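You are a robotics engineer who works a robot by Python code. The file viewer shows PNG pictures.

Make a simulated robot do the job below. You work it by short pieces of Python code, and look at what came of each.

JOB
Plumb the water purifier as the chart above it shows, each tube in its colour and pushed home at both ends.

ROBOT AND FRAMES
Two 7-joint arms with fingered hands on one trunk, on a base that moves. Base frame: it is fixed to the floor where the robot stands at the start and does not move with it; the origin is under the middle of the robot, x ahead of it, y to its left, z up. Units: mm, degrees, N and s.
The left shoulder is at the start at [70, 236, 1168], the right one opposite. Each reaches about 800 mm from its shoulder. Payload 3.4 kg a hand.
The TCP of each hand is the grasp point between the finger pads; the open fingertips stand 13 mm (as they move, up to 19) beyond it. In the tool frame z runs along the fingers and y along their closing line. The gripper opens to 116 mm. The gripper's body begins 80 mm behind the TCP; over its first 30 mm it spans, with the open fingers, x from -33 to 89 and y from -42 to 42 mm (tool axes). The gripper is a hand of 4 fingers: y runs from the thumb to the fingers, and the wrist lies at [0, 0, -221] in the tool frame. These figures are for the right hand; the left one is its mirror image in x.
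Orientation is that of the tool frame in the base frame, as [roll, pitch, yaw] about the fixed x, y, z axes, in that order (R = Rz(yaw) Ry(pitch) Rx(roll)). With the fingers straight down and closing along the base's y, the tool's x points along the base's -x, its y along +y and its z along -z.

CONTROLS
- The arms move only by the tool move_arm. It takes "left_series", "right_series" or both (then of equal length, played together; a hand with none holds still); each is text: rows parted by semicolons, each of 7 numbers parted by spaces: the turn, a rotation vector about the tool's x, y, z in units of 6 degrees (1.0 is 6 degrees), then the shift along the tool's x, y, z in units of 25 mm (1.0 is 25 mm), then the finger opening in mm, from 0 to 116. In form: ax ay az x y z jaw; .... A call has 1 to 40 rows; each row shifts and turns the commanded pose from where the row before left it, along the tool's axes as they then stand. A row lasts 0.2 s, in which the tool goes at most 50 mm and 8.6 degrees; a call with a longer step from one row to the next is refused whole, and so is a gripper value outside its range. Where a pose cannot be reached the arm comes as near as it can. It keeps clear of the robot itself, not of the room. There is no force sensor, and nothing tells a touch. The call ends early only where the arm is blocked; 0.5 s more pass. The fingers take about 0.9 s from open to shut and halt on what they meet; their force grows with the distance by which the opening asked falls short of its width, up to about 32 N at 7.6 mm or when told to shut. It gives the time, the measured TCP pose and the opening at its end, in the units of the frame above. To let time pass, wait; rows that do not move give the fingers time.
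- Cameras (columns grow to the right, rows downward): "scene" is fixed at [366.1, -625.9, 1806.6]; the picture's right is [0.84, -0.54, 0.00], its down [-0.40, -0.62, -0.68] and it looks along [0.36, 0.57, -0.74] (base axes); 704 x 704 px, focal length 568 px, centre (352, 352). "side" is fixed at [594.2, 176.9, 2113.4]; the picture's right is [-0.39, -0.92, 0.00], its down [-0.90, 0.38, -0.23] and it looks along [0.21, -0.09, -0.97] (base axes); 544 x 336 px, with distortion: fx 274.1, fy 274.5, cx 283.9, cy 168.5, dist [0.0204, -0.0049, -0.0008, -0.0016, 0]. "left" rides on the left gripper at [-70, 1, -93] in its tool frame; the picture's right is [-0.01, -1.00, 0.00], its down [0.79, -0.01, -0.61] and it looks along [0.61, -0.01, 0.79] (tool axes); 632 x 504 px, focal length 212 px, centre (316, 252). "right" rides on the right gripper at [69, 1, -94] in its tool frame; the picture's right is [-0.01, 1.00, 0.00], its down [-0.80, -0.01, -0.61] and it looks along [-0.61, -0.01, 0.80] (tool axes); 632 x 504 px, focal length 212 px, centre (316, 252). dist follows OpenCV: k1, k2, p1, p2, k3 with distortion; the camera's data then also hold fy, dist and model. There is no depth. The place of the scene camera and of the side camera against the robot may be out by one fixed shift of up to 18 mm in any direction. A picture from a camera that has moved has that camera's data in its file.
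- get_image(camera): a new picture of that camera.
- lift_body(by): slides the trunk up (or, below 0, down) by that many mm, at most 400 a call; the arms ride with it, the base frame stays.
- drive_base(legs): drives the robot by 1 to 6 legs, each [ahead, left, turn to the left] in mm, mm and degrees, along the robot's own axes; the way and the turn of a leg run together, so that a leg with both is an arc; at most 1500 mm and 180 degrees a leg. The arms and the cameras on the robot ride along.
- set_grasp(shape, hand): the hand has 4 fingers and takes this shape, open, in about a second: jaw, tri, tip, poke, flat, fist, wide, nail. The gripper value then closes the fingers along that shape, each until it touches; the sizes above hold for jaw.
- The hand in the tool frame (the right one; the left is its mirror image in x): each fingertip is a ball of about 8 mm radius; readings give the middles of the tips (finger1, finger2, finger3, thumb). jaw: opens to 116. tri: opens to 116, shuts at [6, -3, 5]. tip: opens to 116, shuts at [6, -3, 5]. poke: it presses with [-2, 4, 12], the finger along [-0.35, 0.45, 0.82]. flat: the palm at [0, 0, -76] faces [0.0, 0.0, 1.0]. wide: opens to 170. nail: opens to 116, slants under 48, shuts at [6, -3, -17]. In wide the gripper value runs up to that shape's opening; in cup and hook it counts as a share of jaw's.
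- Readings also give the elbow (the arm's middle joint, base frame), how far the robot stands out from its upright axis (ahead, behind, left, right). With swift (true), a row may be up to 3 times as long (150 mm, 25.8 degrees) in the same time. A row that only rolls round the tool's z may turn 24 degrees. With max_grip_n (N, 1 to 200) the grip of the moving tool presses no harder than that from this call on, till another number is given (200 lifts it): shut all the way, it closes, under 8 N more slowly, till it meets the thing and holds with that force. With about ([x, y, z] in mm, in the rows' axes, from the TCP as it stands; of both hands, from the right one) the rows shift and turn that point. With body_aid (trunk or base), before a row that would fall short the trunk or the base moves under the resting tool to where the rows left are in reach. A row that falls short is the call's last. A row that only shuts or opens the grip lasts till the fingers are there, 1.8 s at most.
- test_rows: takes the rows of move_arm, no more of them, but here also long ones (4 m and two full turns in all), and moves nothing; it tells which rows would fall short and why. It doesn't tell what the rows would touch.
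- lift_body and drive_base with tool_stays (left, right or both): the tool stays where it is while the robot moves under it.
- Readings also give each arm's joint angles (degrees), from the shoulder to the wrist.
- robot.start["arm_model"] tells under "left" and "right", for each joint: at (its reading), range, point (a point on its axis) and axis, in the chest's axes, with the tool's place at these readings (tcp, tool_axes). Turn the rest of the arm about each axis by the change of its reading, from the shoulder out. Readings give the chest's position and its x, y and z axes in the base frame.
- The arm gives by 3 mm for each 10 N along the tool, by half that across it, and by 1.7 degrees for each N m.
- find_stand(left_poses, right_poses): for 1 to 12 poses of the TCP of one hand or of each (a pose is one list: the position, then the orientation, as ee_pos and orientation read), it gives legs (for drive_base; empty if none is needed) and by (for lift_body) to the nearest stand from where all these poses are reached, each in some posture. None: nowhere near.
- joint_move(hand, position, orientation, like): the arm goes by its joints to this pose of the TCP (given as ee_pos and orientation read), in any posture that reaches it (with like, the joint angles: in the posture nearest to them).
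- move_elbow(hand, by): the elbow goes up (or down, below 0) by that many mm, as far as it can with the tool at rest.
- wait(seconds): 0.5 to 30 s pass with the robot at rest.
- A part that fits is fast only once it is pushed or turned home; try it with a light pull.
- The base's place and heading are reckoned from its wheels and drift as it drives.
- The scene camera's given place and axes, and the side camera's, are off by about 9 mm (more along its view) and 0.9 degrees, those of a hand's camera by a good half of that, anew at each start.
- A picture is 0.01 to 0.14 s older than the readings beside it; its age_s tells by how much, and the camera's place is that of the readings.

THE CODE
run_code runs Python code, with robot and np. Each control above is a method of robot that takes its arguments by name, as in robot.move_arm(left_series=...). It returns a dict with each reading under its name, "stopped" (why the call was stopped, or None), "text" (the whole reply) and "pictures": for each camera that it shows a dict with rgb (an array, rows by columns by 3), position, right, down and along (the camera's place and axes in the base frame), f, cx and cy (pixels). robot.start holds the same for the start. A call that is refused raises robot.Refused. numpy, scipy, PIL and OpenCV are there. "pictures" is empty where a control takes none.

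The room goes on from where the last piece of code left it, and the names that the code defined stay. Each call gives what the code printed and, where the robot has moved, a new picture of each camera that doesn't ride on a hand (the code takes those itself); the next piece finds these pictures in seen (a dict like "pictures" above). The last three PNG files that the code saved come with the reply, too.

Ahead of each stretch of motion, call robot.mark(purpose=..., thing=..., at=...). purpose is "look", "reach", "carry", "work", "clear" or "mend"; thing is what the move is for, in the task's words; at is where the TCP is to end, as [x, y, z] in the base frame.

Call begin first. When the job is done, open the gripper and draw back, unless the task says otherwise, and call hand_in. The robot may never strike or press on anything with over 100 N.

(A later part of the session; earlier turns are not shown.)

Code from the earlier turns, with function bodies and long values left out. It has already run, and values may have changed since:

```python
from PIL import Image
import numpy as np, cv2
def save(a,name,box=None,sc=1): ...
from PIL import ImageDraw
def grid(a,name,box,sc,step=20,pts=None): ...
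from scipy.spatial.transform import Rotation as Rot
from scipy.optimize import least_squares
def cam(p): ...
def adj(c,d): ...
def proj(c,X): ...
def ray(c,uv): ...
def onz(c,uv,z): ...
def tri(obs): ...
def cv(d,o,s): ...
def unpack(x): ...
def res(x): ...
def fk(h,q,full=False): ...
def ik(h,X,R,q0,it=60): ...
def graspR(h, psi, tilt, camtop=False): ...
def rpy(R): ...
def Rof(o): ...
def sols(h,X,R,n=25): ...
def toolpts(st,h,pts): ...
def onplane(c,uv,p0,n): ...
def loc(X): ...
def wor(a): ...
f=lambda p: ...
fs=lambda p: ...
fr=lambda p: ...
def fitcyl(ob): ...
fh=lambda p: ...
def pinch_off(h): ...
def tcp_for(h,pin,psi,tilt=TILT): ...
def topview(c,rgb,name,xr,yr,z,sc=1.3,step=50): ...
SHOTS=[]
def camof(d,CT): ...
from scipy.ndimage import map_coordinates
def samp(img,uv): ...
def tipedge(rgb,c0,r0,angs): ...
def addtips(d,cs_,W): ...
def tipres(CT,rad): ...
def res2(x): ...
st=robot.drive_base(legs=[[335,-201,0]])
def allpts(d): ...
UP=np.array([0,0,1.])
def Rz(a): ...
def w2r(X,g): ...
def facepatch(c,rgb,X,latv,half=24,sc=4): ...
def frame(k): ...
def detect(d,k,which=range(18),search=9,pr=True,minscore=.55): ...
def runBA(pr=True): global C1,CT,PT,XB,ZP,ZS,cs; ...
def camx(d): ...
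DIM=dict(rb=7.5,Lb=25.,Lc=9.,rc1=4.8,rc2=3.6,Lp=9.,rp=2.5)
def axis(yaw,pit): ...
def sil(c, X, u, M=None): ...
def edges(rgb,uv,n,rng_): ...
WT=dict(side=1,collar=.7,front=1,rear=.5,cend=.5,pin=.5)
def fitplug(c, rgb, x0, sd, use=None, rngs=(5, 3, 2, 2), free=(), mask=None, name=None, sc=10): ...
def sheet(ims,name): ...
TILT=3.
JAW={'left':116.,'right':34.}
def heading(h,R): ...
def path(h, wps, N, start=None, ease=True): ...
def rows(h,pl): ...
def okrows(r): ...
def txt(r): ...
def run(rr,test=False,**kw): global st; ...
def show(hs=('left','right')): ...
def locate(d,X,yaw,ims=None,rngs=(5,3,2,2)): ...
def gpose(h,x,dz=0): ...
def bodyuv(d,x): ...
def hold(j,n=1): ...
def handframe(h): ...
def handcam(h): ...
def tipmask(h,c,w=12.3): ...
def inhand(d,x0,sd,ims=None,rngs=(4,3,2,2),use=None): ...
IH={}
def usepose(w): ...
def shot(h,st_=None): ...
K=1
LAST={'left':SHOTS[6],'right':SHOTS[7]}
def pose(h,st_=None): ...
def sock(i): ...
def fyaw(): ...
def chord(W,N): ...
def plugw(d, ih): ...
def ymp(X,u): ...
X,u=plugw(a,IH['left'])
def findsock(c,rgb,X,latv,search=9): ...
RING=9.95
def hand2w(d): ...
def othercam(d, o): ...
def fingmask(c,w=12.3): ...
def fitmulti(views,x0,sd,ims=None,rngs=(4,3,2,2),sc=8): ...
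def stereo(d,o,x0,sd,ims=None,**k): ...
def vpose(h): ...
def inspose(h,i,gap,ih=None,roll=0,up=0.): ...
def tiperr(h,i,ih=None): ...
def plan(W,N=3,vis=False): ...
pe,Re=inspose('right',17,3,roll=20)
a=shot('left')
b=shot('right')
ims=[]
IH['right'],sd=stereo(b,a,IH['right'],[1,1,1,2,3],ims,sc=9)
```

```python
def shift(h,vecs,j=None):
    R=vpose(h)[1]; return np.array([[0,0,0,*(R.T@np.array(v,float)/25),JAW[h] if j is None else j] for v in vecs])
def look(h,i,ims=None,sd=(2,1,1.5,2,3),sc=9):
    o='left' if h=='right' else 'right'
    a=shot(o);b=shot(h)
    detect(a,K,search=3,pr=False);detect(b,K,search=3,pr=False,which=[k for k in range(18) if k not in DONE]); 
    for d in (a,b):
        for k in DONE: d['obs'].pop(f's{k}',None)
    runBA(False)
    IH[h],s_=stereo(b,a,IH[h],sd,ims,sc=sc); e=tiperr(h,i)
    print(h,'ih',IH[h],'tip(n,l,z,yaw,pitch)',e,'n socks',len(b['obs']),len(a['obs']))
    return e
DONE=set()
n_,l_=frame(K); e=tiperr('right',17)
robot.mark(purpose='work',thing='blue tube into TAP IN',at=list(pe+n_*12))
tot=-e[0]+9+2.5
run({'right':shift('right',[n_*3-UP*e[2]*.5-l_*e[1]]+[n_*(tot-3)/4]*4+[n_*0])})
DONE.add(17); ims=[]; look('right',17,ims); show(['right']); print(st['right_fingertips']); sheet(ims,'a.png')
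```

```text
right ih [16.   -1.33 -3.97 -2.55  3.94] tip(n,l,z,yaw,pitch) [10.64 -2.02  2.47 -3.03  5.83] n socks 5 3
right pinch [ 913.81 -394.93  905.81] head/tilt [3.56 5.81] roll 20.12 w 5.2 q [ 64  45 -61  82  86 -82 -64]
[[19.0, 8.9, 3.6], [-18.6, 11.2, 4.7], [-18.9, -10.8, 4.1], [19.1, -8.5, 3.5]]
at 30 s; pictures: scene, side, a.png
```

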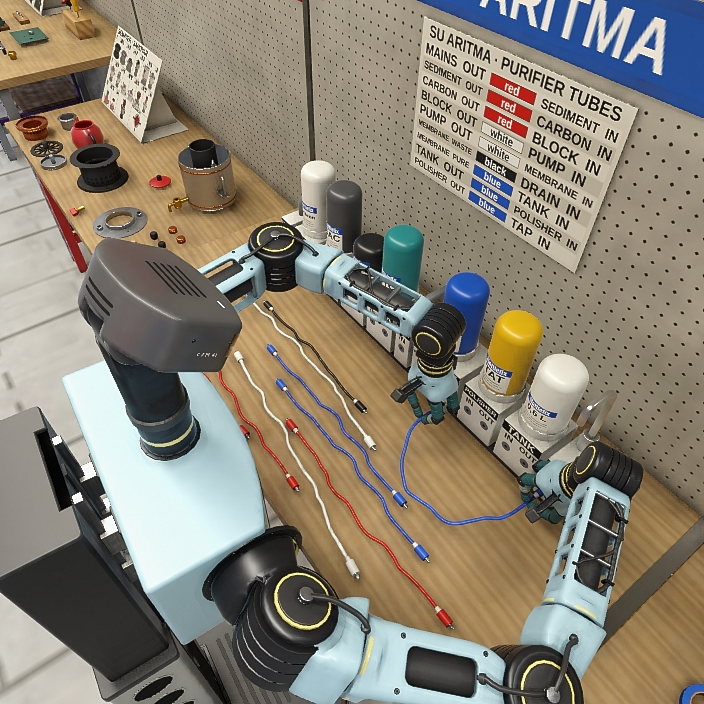

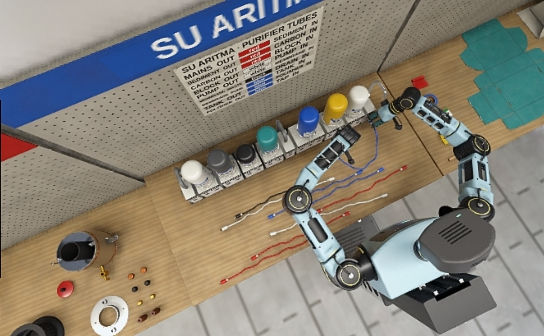

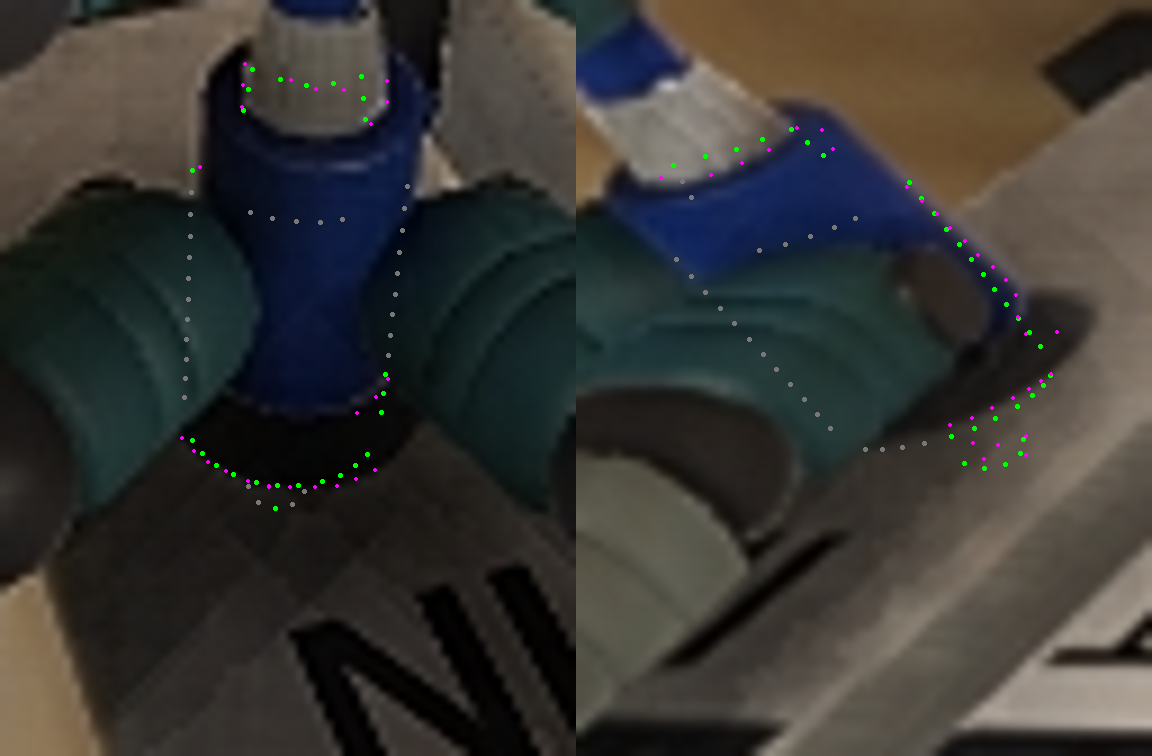

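```python
a,b=SHOTS[-2:]
for x0 in (8,10):
    ims=[]
    IH['right'],sd=stereo(b,a,[x0,-.2,-4.5,-1.7,-2.5],[2,1,1.5,2,3],ims,sc=9,rngs=(3,2,2,1.5)); print(IH['right'],sd,tiperr('right',17))
sheet(ims,'a.png')
p,Rw=hand2w(b); print('pinch to face',(sock(17)-p)@n_, 'before',(sock(17)-hand2w(SHOTS[-3])[0])@n_)
grid(np.clip(a['rgb']*1.8,0,255).astype(np.uint8),'b.png',(0,215,100,310),10,10)
print(st['text'])
```

```text
[ 9.71 -0.2  -5.42 -1.73 -1.47] [0.19 0.22 0.16 0.61 0.55] [ 4.45 -0.12  0.42 -0.41  1.04]
[ 9.73 -0.21 -5.43 -1.76 -1.48] [0.19 0.22 0.16 0.61 0.55] [ 4.47 -0.13  0.41 -0.43  1.02]
pinch to face 14.498556405736775 before 26.62853554838149
t: 29.7
left_ee_pos: [829.6, -171.6, 939.2]
left_orientation: [179.9, -3.4, 4.3]
left_width: 5.1
left_shape: jaw
left_fingertips: [[-18.6, 9.2, 3.6], [18.9, 12.4, 5.9], [19.1, -11.8, 5.1], [-18.9, -8.7, 4.4]]
left_joint angles: [94.0, 17.8, -96.5, 85.7, 91.0, -83.8, -18.3]
left_elbow: [673.3, 94.3, 1183.2]
right_ee_pos: [894.3, -398.2, 907.5]
right_orientation: [159.8, 5.8, -176.5]
right_width: 5.2
right_shape: tip
right_fingertips: [[19.0, 8.9, 3.6], [-18.6, 11.2, 4.7], [-18.9, -10.8, 4.1], [19.1, -8.5, 3.5]]
right_joint angles: [63.7, 45.0, -60.6, 81.6, 85.5, -82.3, -63.5]
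right_elbow: [604.4, -607.6, 1089.9]
right joints allow a turn about the tool's z of: [230.0, -100.0]
trunk travel left (down, up): [-676.0, 264.0]
robot x, y, heading: [334.2, -199.5, 0.3]
stands out: [595.0, 263.0, 356.0, 487.0]
chest position: [335.3, -198.6, 1170.2]
chest axes: [[1.0, 0.0073, -0.0013], [-0.0073, 1.0, 0.001], [0.0014, -0.001, 1.0]]
at 30 s; pictures: a.png, b.png
```

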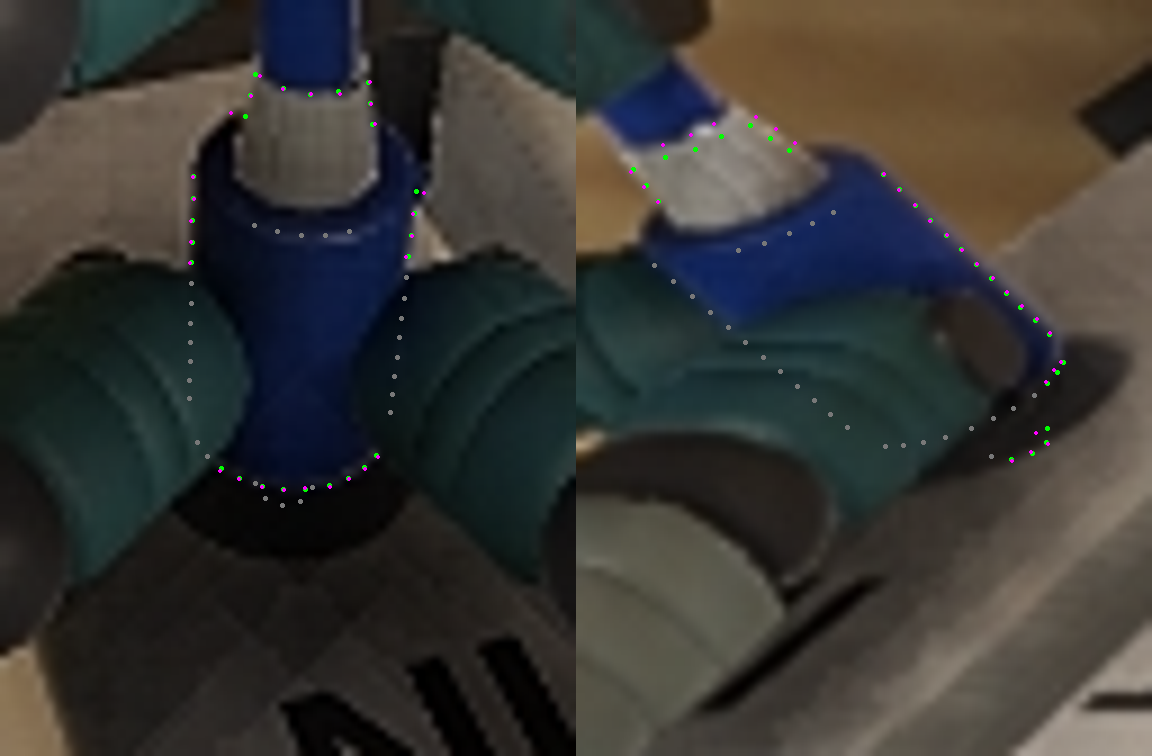

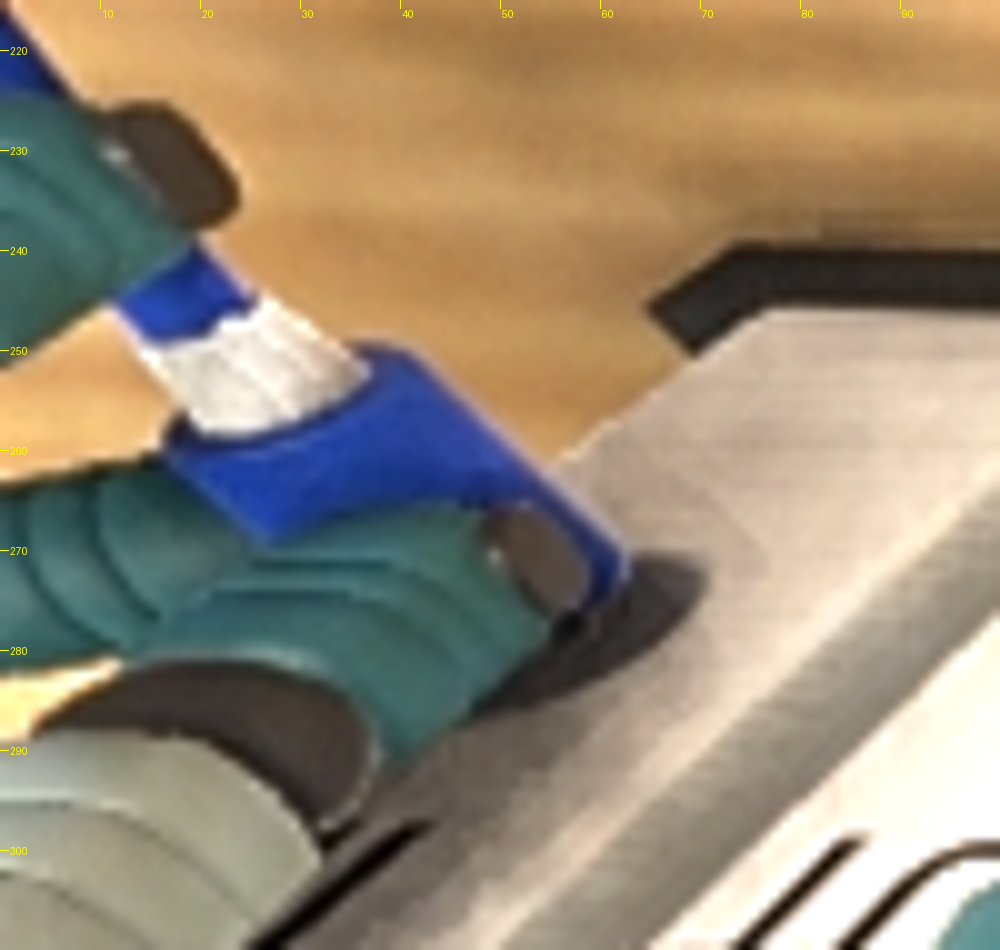

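```python
run({'right':np.r_[hold(0),shift('right',[n_*1.2,n_*1.2,n_*1.1,n_*0],0)]})
ims=[]; 
a=shot('left');b=shot('right')
for d in (a,b): detect(d,K,search=3,pr=False,which=range(17))
runBA(False)
IH['right'],sd=stereo(b,a,IH['right'],[2,1,1.5,2,3],ims,sc=9,rngs=(3,2,2,1.5)); print(IH['right'],sd,tiperr('right',17))
print('pinch to face',(sock(17)-hand2w(b)[0])@n_); show(['right']); print(st['right_fingertips'],st['chest position'],st['chest axes']); sheet(ims,'a.png')
```

```text
[12.99 -0.95 -5.62 -3.09  2.41] [0.23 0.33 0.26 0.88 0.84] [13.08 -0.76  0.37 -3.07  4.37]
pinch to face 9.147331434342755
right pinch [ 919.72 -394.74  905.24] head/tilt [3.37 6.  ] roll 20.11 w 5.0 q [ 64  44 -61  80  85 -82 -64]
[[18.6, 6.8, 2.5], [-18.6, 11.2, 4.7], [-18.9, -10.8, 4.1], [19.1, -6.0, 2.6]] [338.5, -199.4, 1170.2] [[1.0, 0.0075, -0.0025], [-0.0075, 1.0, 0.001], [0.0025, -0.001, 1.0]]
at 31 s; pictures: scene, side, a.png
```

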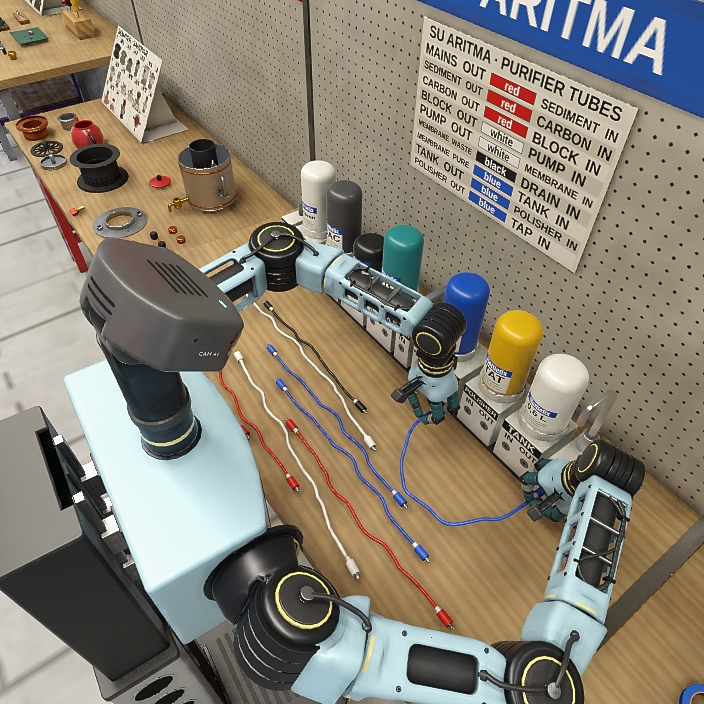

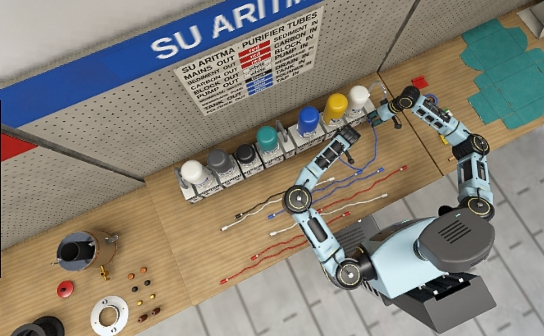

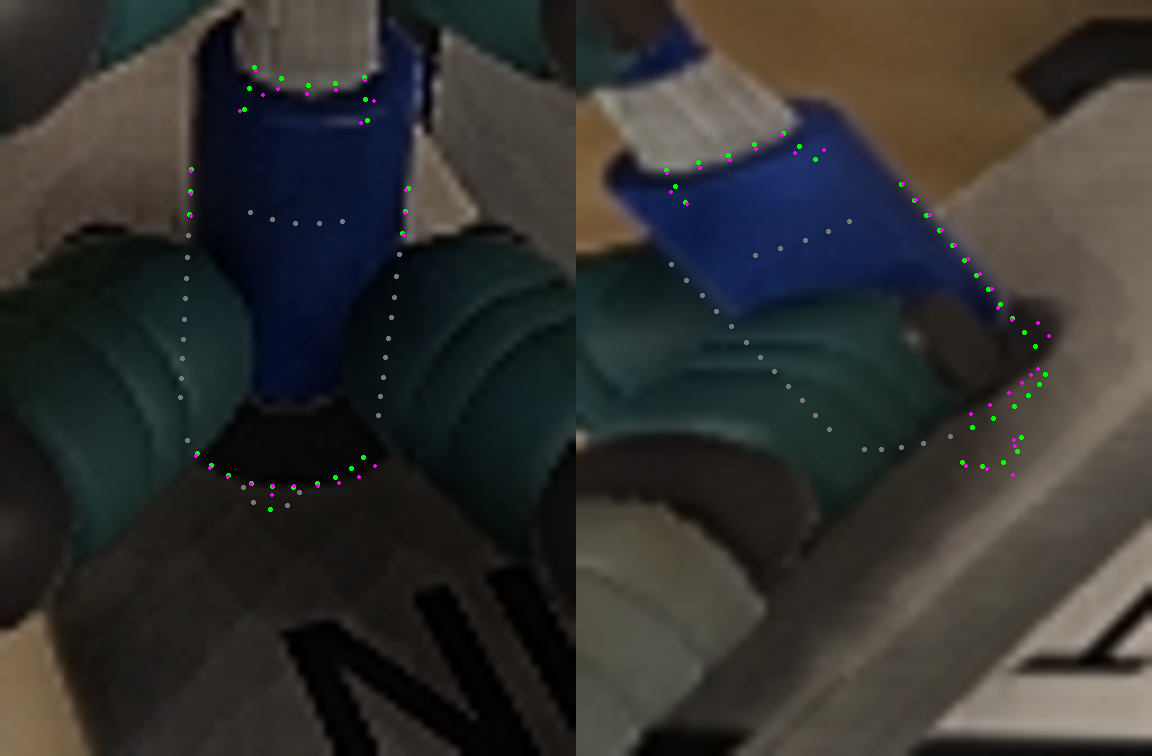

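```python
def look(h,i,x0=None,ims=None,sd=(2,1,1.5,2,3),sc=9,rngs=(3,2,2,1.5),other=True):
    o='left' if h=='right' else 'right'
    a=shot(o);b=shot(h)
    for d in (a,b): detect(d,K,search=3,pr=False,which=[k for k in range(18) if k not in DONE])
    runBA(False)
    IH[h],s_=stereo(b,a if other else None,IH[h] if x0 is None else x0,sd,ims,sc=sc,rngs=rngs); e=tiperr(h,i)
    print(h,'ih',IH[h],'tip(n,l,z,yaw,pitch)',e,'pinch to face %.1f'%((sock(i)-hand2w(b)[0])@frame(K)[0]),'n socks',len(b['obs']),len(a['obs']))
    return e
b0=SHOTS[-1];a0=SHOTS[-2]
IH['right'],sd=stereo(b0,a0,[4.5,-.2,-5.6,-1.7,-2],[2,1,1.5,2,3],None,rngs=(3,2,2,1.5)); print(IH['right'],tiperr('right',17))
run({'right':shift('right',[-n_*1.3]*3+[n_*0])})
a=shot('left');b=shot('right')
ims=[]
for d,box in ((a0,(0,230,90,310)),(a,(0,230,90,310)),(b0,(285,205,365,295)),(b,(285,205,365,295))):
    ims.append(Image.fromarray(np.clip(d['rgb']*1.8,0,255).astype(np.uint8)).crop(box).resize(((box[2]-box[0])*7,(box[3]-box[1])*7),Image.BICUBIC))
sheet(ims[:2],'a.png');sheet(ims[2:],'b.png'); show(['right']); print(st['right_fingertips'],st['chest position'],st['chest axes'])
```

```text
[ 5.27 -0.35 -5.99 -2.4   2.86] [ 5.37 -0.08 -0.09 -2.58  5.03]
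right pinch [ 918.26 -394.86  905.17] head/tilt [3.38 6.18] roll 20.12 w 4.8 q [ 64  45 -60  82  85 -82 -64]
[[18.6, 6.8, 2.5], [-18.6, 11.2, 4.7], [-18.9, -10.8, 4.1], [19.1, -6.0, 2.6]] [339.6, -199.7, 1169.8] [[1.0, 0.0076, -0.0037], [-0.0076, 1.0, 0.0008], [0.0037, -0.0008, 1.0]]
at 32 s; pictures: scene, side, a.png, b.png
```

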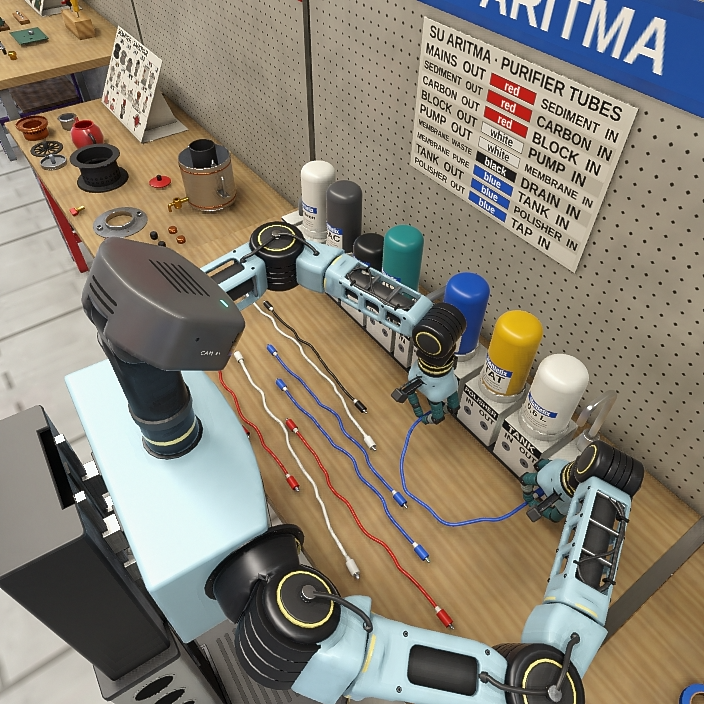

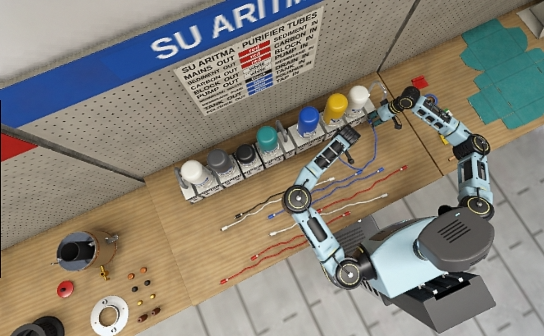

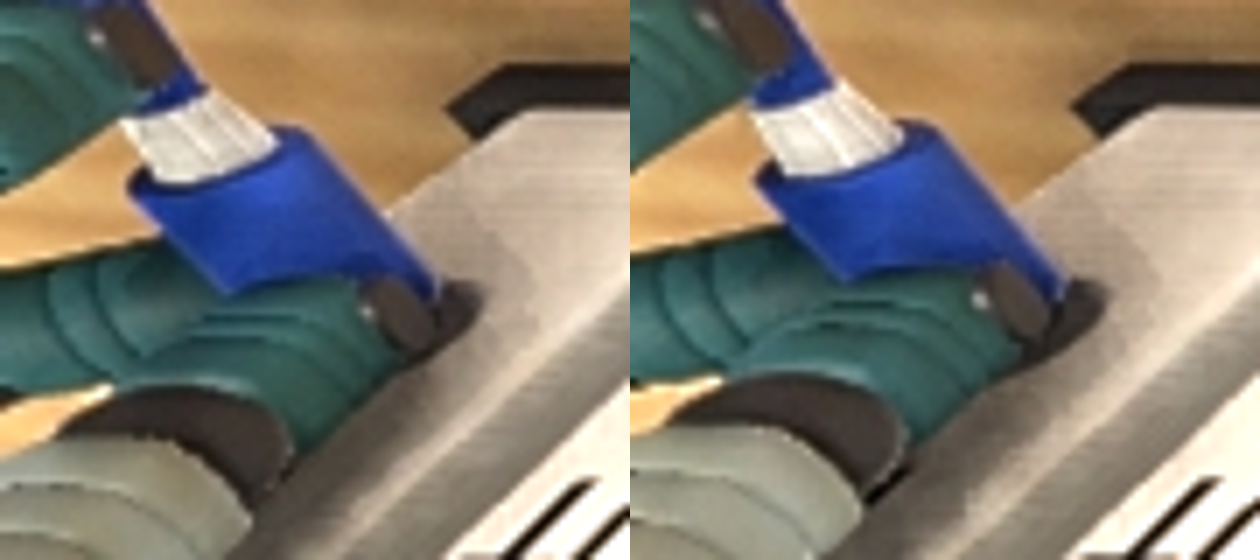

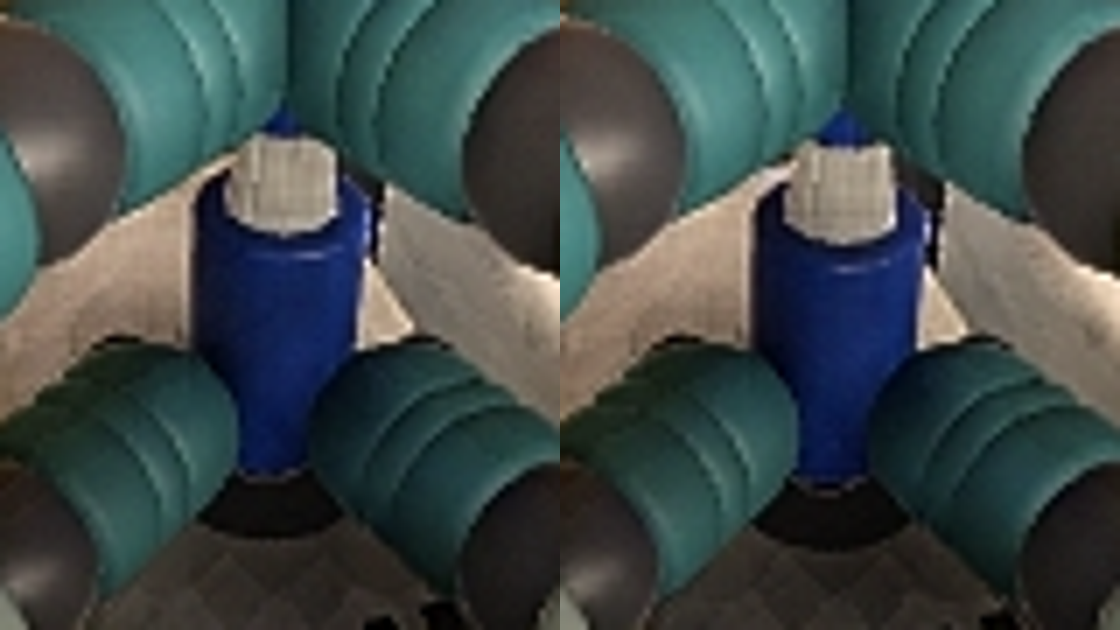

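```python
for d in (a,b): detect(d,K,search=3,pr=False,which=range(17))
runBA(False)
robot.mark(purpose='mend',thing='blue tube into TAP IN',at=list(sock(17)-n_*54))
Rn=Rot.from_rotvec(n_*np.radians(20)).as_matrix()@graspR('right',fyaw(),TILT)
p0,R0_=vpose('right')
JAW['right']=20
rr=plan({'right':[(1,sock(17)-n_*35.5-UP*1.0,Rn,20)]},5,vis=True)
run({'right':np.r_[hold(20),rr['right']]})
a=shot('left');b=shot('right')
for d in (a,b): detect(d,K,search=3,pr=False,which=range(17))
runBA(False); show(['right']); print(st['right_fingertips'],st['chest position'],st['chest axes'])
def bright(d,box,sc=8,g=1.6): return Image.fromarray(np.clip(d['rgb']*g,0,255).astype(np.uint8)).crop(box).resize(((box[2]-box[0])*sc,(box[3]-box[1])*sc),Image.BICUBIC)
sheet([bright(a,(0,215,95,310),7),bright(b,(275,200,375,320),6)],'a.png')
```

```text
right pinch [ 891.79 -395.33  899.87] head/tilt [2.83 3.17] roll 20.10 w 20.0 q [ 64  48 -63  86  88 -83 -60]
[[19.1, 18.2, 5.1], [-19.0, 17.8, 5.0], [-19.2, -18.2, 4.9], [19.3, -17.5, 5.5]] [339.0, -198.3, 1168.2] [[1.0, 0.0074, -0.0033], [-0.0074, 1.0, 0.0008], [0.0033, -0.0008, 1.0]]
at 35 s; pictures: scene, side, a.png
```

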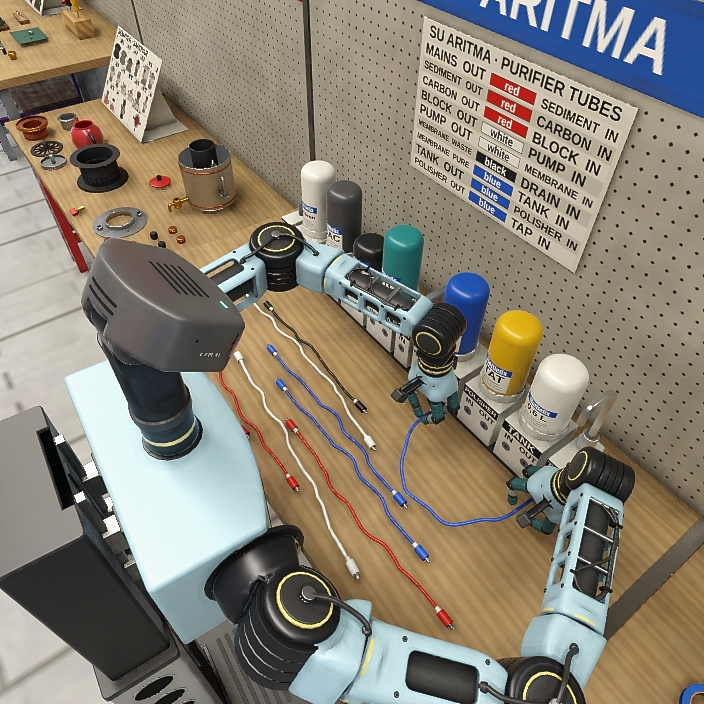

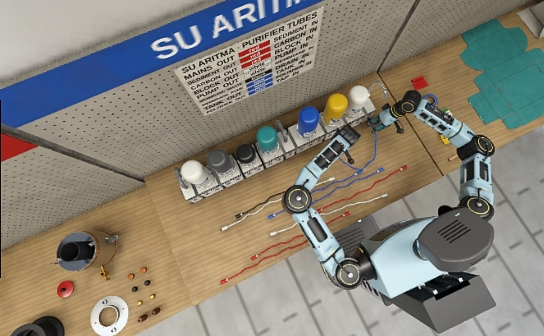

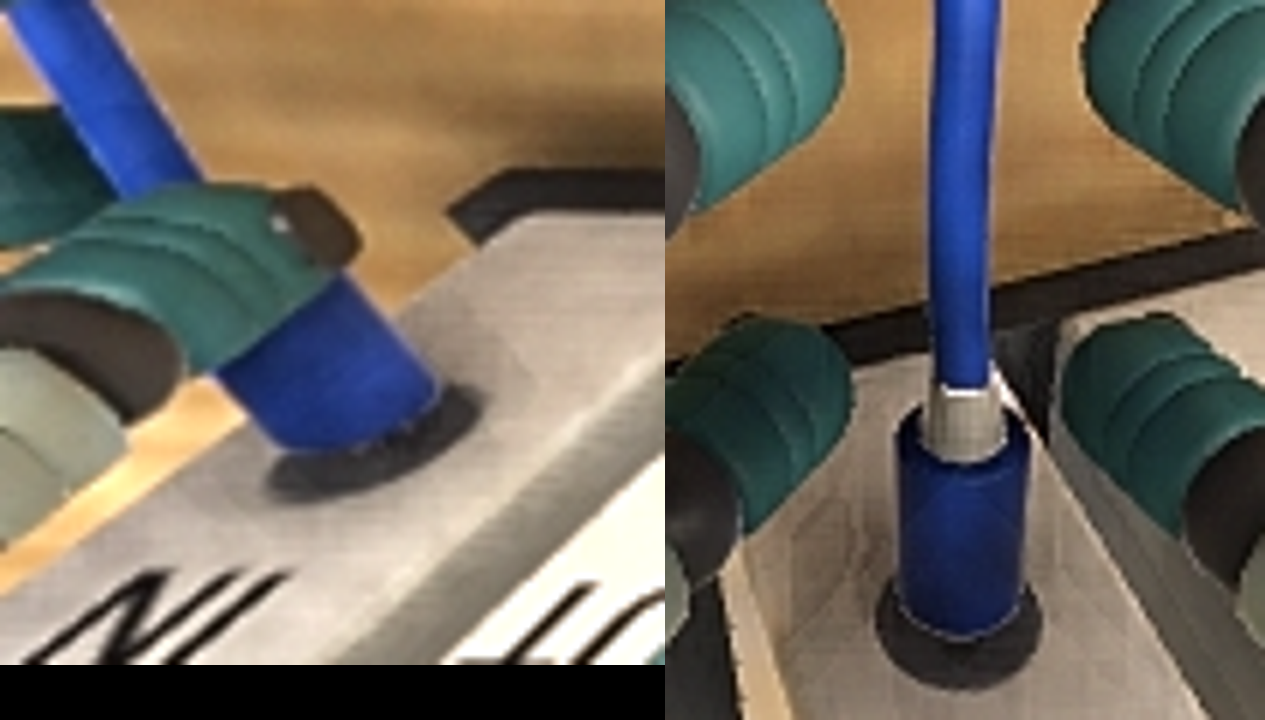

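```python
def fingmask(c,w=None,wt=None):
    w=FW[0] if w is None else w; wt=FW[1] if wt is None else wt
    Xs=np.array([[x,sg*(ww+k*3.2),k*3.6+z] for x,ww,z in((0,w,0),(-38,wt,-2)) for sg in(-1,1) for k in range(8)])
    def m(uv):
        dd=np.array([ray(c,u) for u in uv]); v=Xs-c['p']
        dist=np.linalg.norm(np.cross(dd[:,None],v[None]),axis=-1)
        return (dist.min(1)>8.9)&(uv[:,0]>4)&(uv[:,0]<628)&(uv[:,1]>4)&(uv[:,1]<500)
    return m
def setfw(d):
    t=np.abs(d['tips'][:,1]); FW[:]=[(t[1]+t[2])/2,(t[0]+t[3])/2]
FW=[12,9.5]
def stereo(d,o,x0,sd,ims=None,**k):
    setfw(d); c=handcam(d['h']); V=[(c,d['rgb'],fingmask(c),.45)]
    if o is not None: c2=othercam(d,o); V.append((c2,o['rgb'],fingmask(c2),.6))
    return fitmulti(V,x0,sd,ims,**k)
def ihfrom(d,i,depth,pitch=0):
    p,Rw=hand2w(d); n_,l_=frame(K); u=n_*np.cos(np.radians(pitch))+UP*np.sin(np.radians(pitch))
    return ymp(Rw.T@(sock(i)+u*(depth-9)-p),Rw.T@u)
ims=[]
IH['right'],sd=stereo(b,a,ihfrom(b,17,5,6),[2,1,1.5,3,4],ims,sc=9,rngs=(3,2,2,1.5)); print(IH['right'],sd,tiperr('right',17)); sheet(ims,'a.png')
x=IH['right']; print('collar mid in hand',x[:3]-axis(x[3],x[4])*30)
```

```text
[33.04  0.86 -0.87  0.17  5.43] [0.18 0.13 0.17 0.47 0.92] [ 5.49  0.2  -0.3  -1.7   5.54]
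collar mid in hand [ 3.18  0.77 -3.71]
at 35 s; pictures: a.png
```

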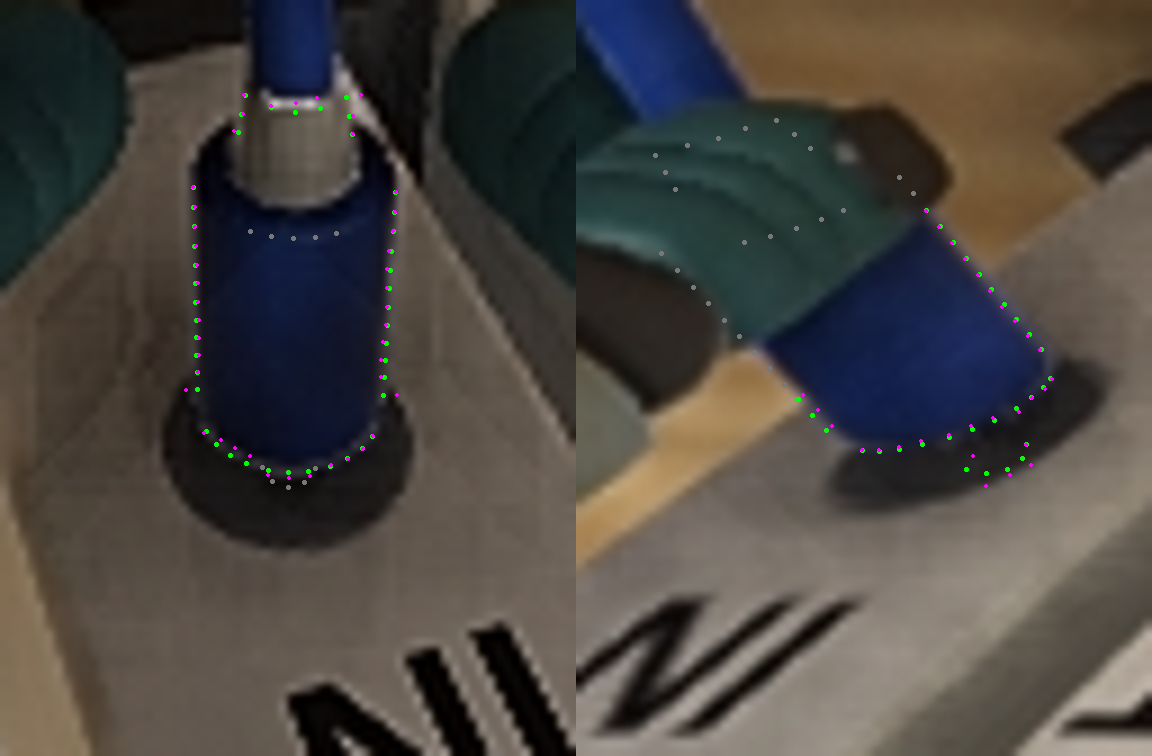

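```python
p,Rw=hand2w(b)
robot.mark(purpose='work',thing='blue tube into TAP IN',at=list(sock(17)-n_*47))
d0=Rw@np.array([2.5,.8,-3.8])
run({'right':np.r_[shift('right',[d0/2,d0/2],16),hold(0),shift('right',[(n_*6+Rw@np.array([0,0,2.8]))/3]*3+[n_*0],0)]})
def look(h,i,x0=None,ims=None,sd=(2,1,1.5,2,3),sc=9,rngs=(3,2,2,1.5),other=True,depth=None):
    o='left' if h=='right' else 'right'
    a=shot(o);b=shot(h)
    for d in (a,b): detect(d,K,search=3,pr=False,which=[k for k in range(18) if k not in DONE])
    runBA(False)
    if depth is not None: x0=ihfrom(b,i,depth)
    IH[h],s_=stereo(b,a if other else None,IH[h] if x0 is None else x0,sd,ims,sc=sc,rngs=rngs); e=tiperr(h,i)
    print(h,'ih',IH[h],'tip(n,l,z,yaw,pitch)',e,'pinch to face %.1f'%((sock(i)-hand2w(b)[0])@frame(K)[0]),'n socks',len(b['obs']),len(a['obs']),'chest pitch',st['chest axes'][0][2],'tips',np.array(st[h+'_fingertips'])[:,1])
    return e
ims=[];look('right',17,ims=ims,depth=7);sheet(ims,'a.png');show(['right'])
```

```text
right ih [33.96 -0.05  3.65  1.07 -1.02] tip(n,l,z,yaw,pitch) [ 9.91  0.5  -0.66  1.57 -0.67] pinch to face 33.1 n socks 5 3 chest pitch -0.0011 tips [ 7.1  8.9 -8.3 -5.2]
right pinch [ 894.72 -392.66  896.91] head/tilt [3.04 2.69] roll 20.14 w 0.0 q [ 64  46 -63  84  88 -83 -61]
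at 38 s; pictures: scene, side, a.png
```

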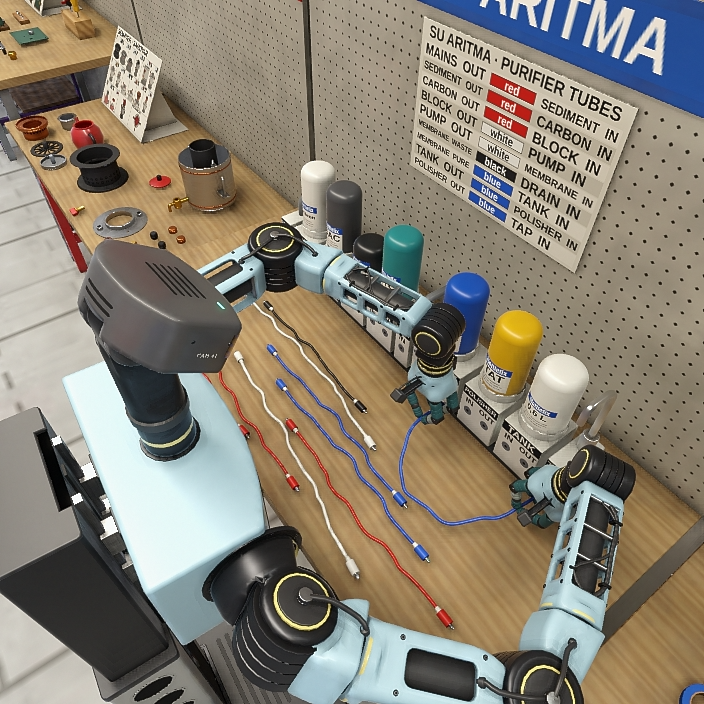

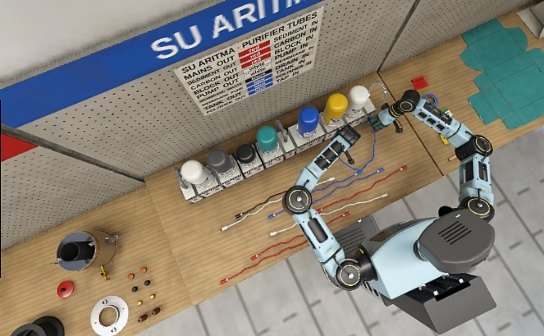

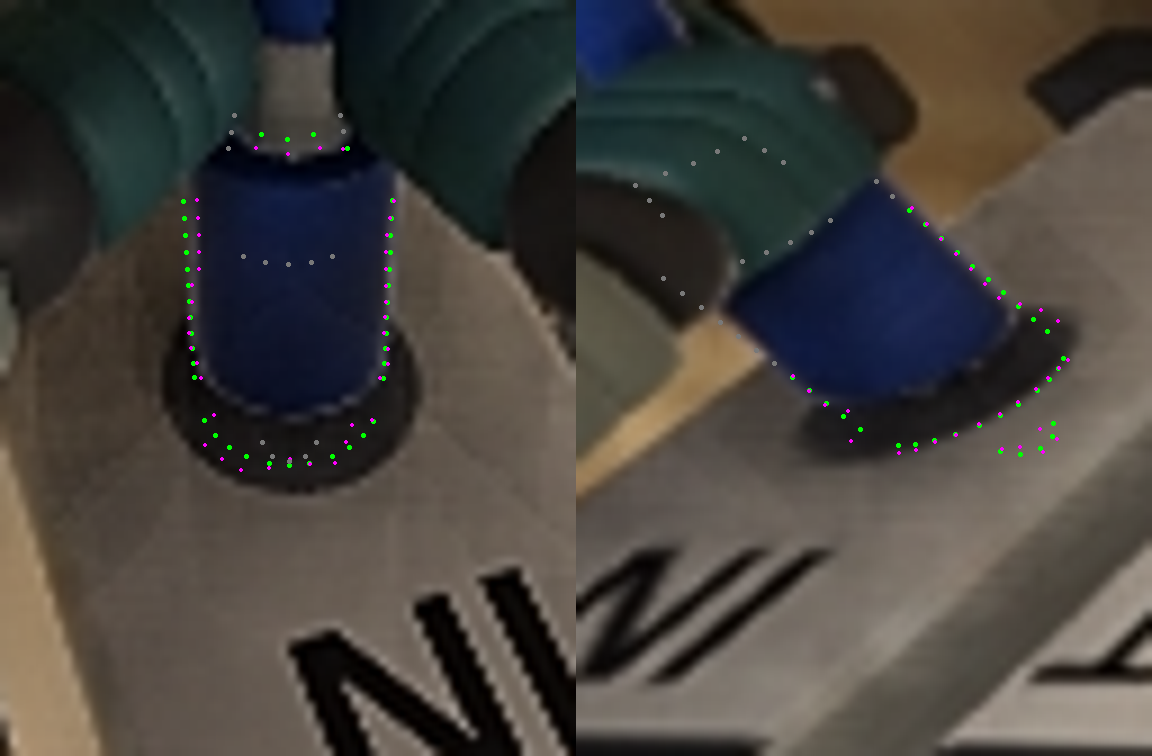

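```python
COL='blue'
def feat(rgb,col):
    f=rgb.astype(float); R_,G_,B_=f[...,0],f[...,1],f[...,2]; s_=f.sum(-1)+30
    if col=='blue': return np.clip((B_-np.maximum(R_,G_))/s_*400,0,70)
    if col=='red': return np.clip(((R_-1.5*G_)/s_)*400,0,100)
    return None
def edges(rgb,uv,n,rng_,F=None,body=None):
    t=np.arange(-rng_-1,rng_+1.01,.25); tg_=np.c_[-n[:,1],n[:,0]]
    Q=[uv[:,None]+t[None,:,None]*n[:,None]+k*tg_[:,None] for k in(-.6,0,.6)]
    v=sum(samp(rgb,q) for q in Q)/3
    g=np.linalg.norm(v[:,5:]-v[:,:-5],axis=-1); tt=(t[5:]+t[:-5])/2
    if F is not None:
        vf=sum(map_coordinates(F,[q[...,1]-.5,q[...,0]-.5],order=1,mode='nearest') for q in Q)/3
        gf=np.clip((vf[:,:-5]-vf[:,5:])/30,0,1)
        gf=np.maximum.reduce([np.roll(gf,k,1) for k in(-2,-1,0,1,2)])
        g=np.where(body[:,None],(g+10)*gf,g)
    gw=g*np.exp(-.5*(tt/(rng_*.9))**2); i=np.clip(gw.argmax(1),2,len(tt)-3); o=[]
    for k,j in enumerate(i):
        a,b=max(0,j-4),min(len(tt),j+5); w=np.maximum(g[k,a:b]-.6*g[k,j],0); o.append((w*tt[a:b]).sum()/max(w.sum(),1e-6))
    return uv+np.array(o)[:,None]*n, g[np.arange(len(i)),i]
def fitmulti(views,x0,sd,ims=None,rngs=(4,3,2,2),sc=8,nopin=False,xs=None):
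    x0=np.array(x0,float);x=x0.copy() if xs is None else np.array(xs,float);sd=np.array(sd,float); Fs=[feat(v[1],COL) for v in views]
    for rg in rngs:
        dat=[]
        for (c,rgb,mask,sg),F in zip(views,Fs):
            uv,n,tag=sil(c,x[:3],axis(x[3],x[4])); E,g=edges(rgb,uv,n,rg,F,(tag=='side')|(tag=='front'))
            w=np.array([WT[t] for t in tag])*np.clip(g/30,0,1)*mask(uv)
            hull=cv2.convexHull(uv[(tag=='front')|(tag=='side')].astype(np.float32))
            for i in np.where(tag=='pin')[0]:
                if nopin or cv2.pointPolygonTest(hull,tuple(map(float,uv[i])),True)>-2: w[i]=0
            dat.append((c,E,w,sg))
        def f(x):
            o=[(x-x0)/sd]
            for c,E,w,sg in dat:
                uv,n,_=sil(c,x[:3],axis(x[3],x[4])); r=((uv-E)*n).sum(1)/sg; o.append(w*np.sign(r)*np.sqrt(2*np.log1p(r*r/2)))
            return np.concatenate(o)
        s_=least_squares(f,x); x=s_.x
    global SCORE; SCORE=0
    for c,E,w,sg in dat:
        uv,n,_=sil(c,x[:3],axis(x[3],x[4])); SCORE+=(w*np.exp(-.5*(((uv-E)*n).sum(1)/.5)**2)).sum()
    if ims is not None:
        for (c,E,w,sg),v in zip(dat,views):
            uv=sil(c,x[:3],axis(x[3],x[4]))[0]; m=uv.mean(0).astype(int); box=(m[0]-32,m[1]-34,m[0]+32,m[1]+50)
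            im=Image.fromarray(np.clip(v[1]*1.35,0,255).astype(np.uint8)).crop(box).resize((64*sc,84*sc),Image.BICUBIC); dr=ImageDraw.Draw(im)
            for p,e,ww in zip(uv,E,w):
                A=(p-box[:2])*sc;B=(e-box[:2])*sc
                dr.ellipse([A[0]-2,A[1]-2,A[0]+2,A[1]+2],fill=(0,255,0) if ww>0 else (120,120,120))
                if ww>0: dr.ellipse([B[0]-1.5,B[1]-1.5,B[0]+1.5,B[1]+1.5],fill=(255,0,255))
            ims.append(im)
    return x,np.sqrt(np.diag(np.linalg.inv(s_.jac.T@s_.jac)))
def depthfit(b,a,i,ims=None,sc=9,deps=(-1,1,3,5,7,9)):
    best=[]
    for dp in deps:
        x0=ihfrom(b,i,dp); x,_=stereo(b,a,x0,[2,1,.8,3,4],None,rngs=(2,2,1.5),nopin=True); best.append((SCORE,x,x0))
    best.sort(key=lambda t:-t[0]); x,_=stereo(b,a,best[0][2],[2,1,.8,3,4],ims,rngs=(1.5,),nopin=True,xs=best[0][1],sc=sc)
    return x
a,b=SHOTS[-2:]; ims=[]
IH['right']=depthfit(b,a,17,ims); print(IH['right'],tiperr('right',17)); sheet(ims,'a.png'); print(st['text'])
```

```text
[27.97 -0.12  4.04  0.6   1.29] [3.92 0.09 0.01 0.34 1.33]
t: 37.6
left_ee_pos: [828.7, -171.0, 940.9]
left_orientation: [179.9, -3.5, 4.4]
left_width: 5.2
left_shape: jaw
left_fingertips: [[-19.3, 9.6, 4.5], [18.9, 12.4, 5.9], [19.1, -11.8, 5.1], [-18.9, -8.7, 4.4]]
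left_joint angles: [94.1, 17.9, -96.4, 85.7, 91.1, -84.0, -18.3]
left_elbow: [670.3, 97.8, 1186.8]
right_ee_pos: [875.6, -396.2, 900.7]
right_orientation: [159.8, 2.7, -176.9]
right_width: 0.0
right_shape: tip
right_fingertips: [[18.6, 7.1, 5.8], [-19.1, 8.9, 4.5], [-19.0, -8.3, 4.3], [19.2, -5.2, 5.9]]
right_joint angles: [63.9, 46.5, -62.8, 84.0, 87.7, -83.1, -60.9]
right_elbow: [597.0, -613.2, 1091.0]
right joints allow a turn about the tool's z of: [230.0, -110.0]
trunk travel left (down, up): [-676.0, 264.0]
robot x, y, heading: [334.1, -199.5, 0.3]
stands out: [584.0, 263.0, 356.0, 492.0]
chest position: [335.9, -198.9, 1168.2]
chest axes: [[1.0, 0.0072, -0.0011], [-0.0072, 1.0, 0.0008], [0.0011, -0.0008, 1.0]]
at 38 s; pictures: a.png
```

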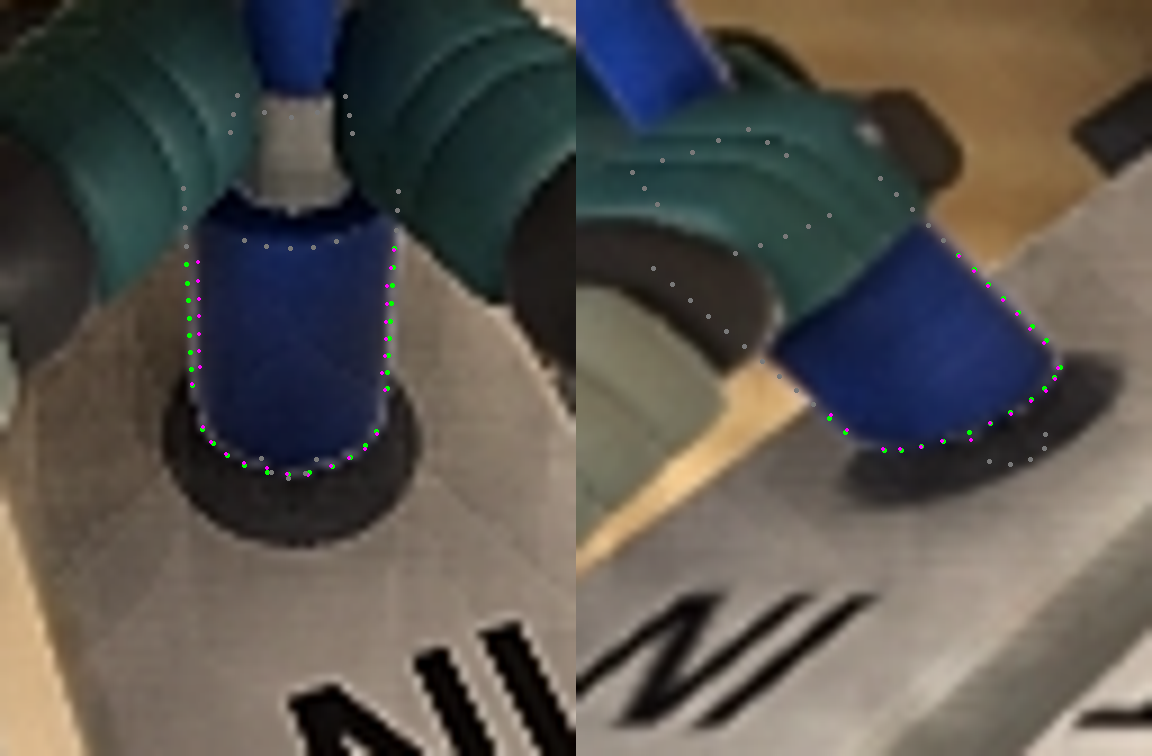

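```python
def look(h,i,ims=None,sc=9,other=True,inside=False,sd=(2,1,1.5,2,3)):
    o='left' if h=='right' else 'right'
    a=shot(o);b=shot(h)
    for d in (a,b): detect(d,K,search=3,pr=False,which=[k for k in range(18) if k not in DONE])
    runBA(False)
    if inside: IH[h]=depthfit(b,a if other else None,i,ims,sc)
    else: IH[h],s_=stereo(b,a if other else None,IH[h],sd,ims,sc=sc,rngs=(4,3,2,1.5))
    e=tiperr(h,i)
    print(h,'ih',IH[h],'tip(n,l,z,yaw,pitch)',e,'pinch to face %.1f'%((sock(i)-hand2w(b)[0])@frame(K)[0]),'n socks',len(b['obs']),len(a['obs']),'chest pitch',st['chest axes'][0][2],'tips',np.array(st[h+'_fingertips'])[:,1])
    return e
run({'right':shift('right',[n_*4/3]*3+[n_*0],0)})
ims=[];look('right',17,ims=ims,inside=True);sheet(ims,'a.png');show(['right'])
```

```text
right ih [28.63 -0.21  3.7   1.31 -0.68] tip(n,l,z,yaw,pitch) [ 9.02  0.74 -0.35  1.76 -0.25] pinch to face 28.6 n socks 5 3 chest pitch -0.0007 tips [ 7.1  8.9 -8.3 -5.2]
right pinch [ 899.43 -392.5   896.96] head/tilt [3.11 2.73] roll 20.14 w 0.0 q [ 64  46 -63  82  88 -83 -61]
at 39 s; pictures: scene, side, a.png
```

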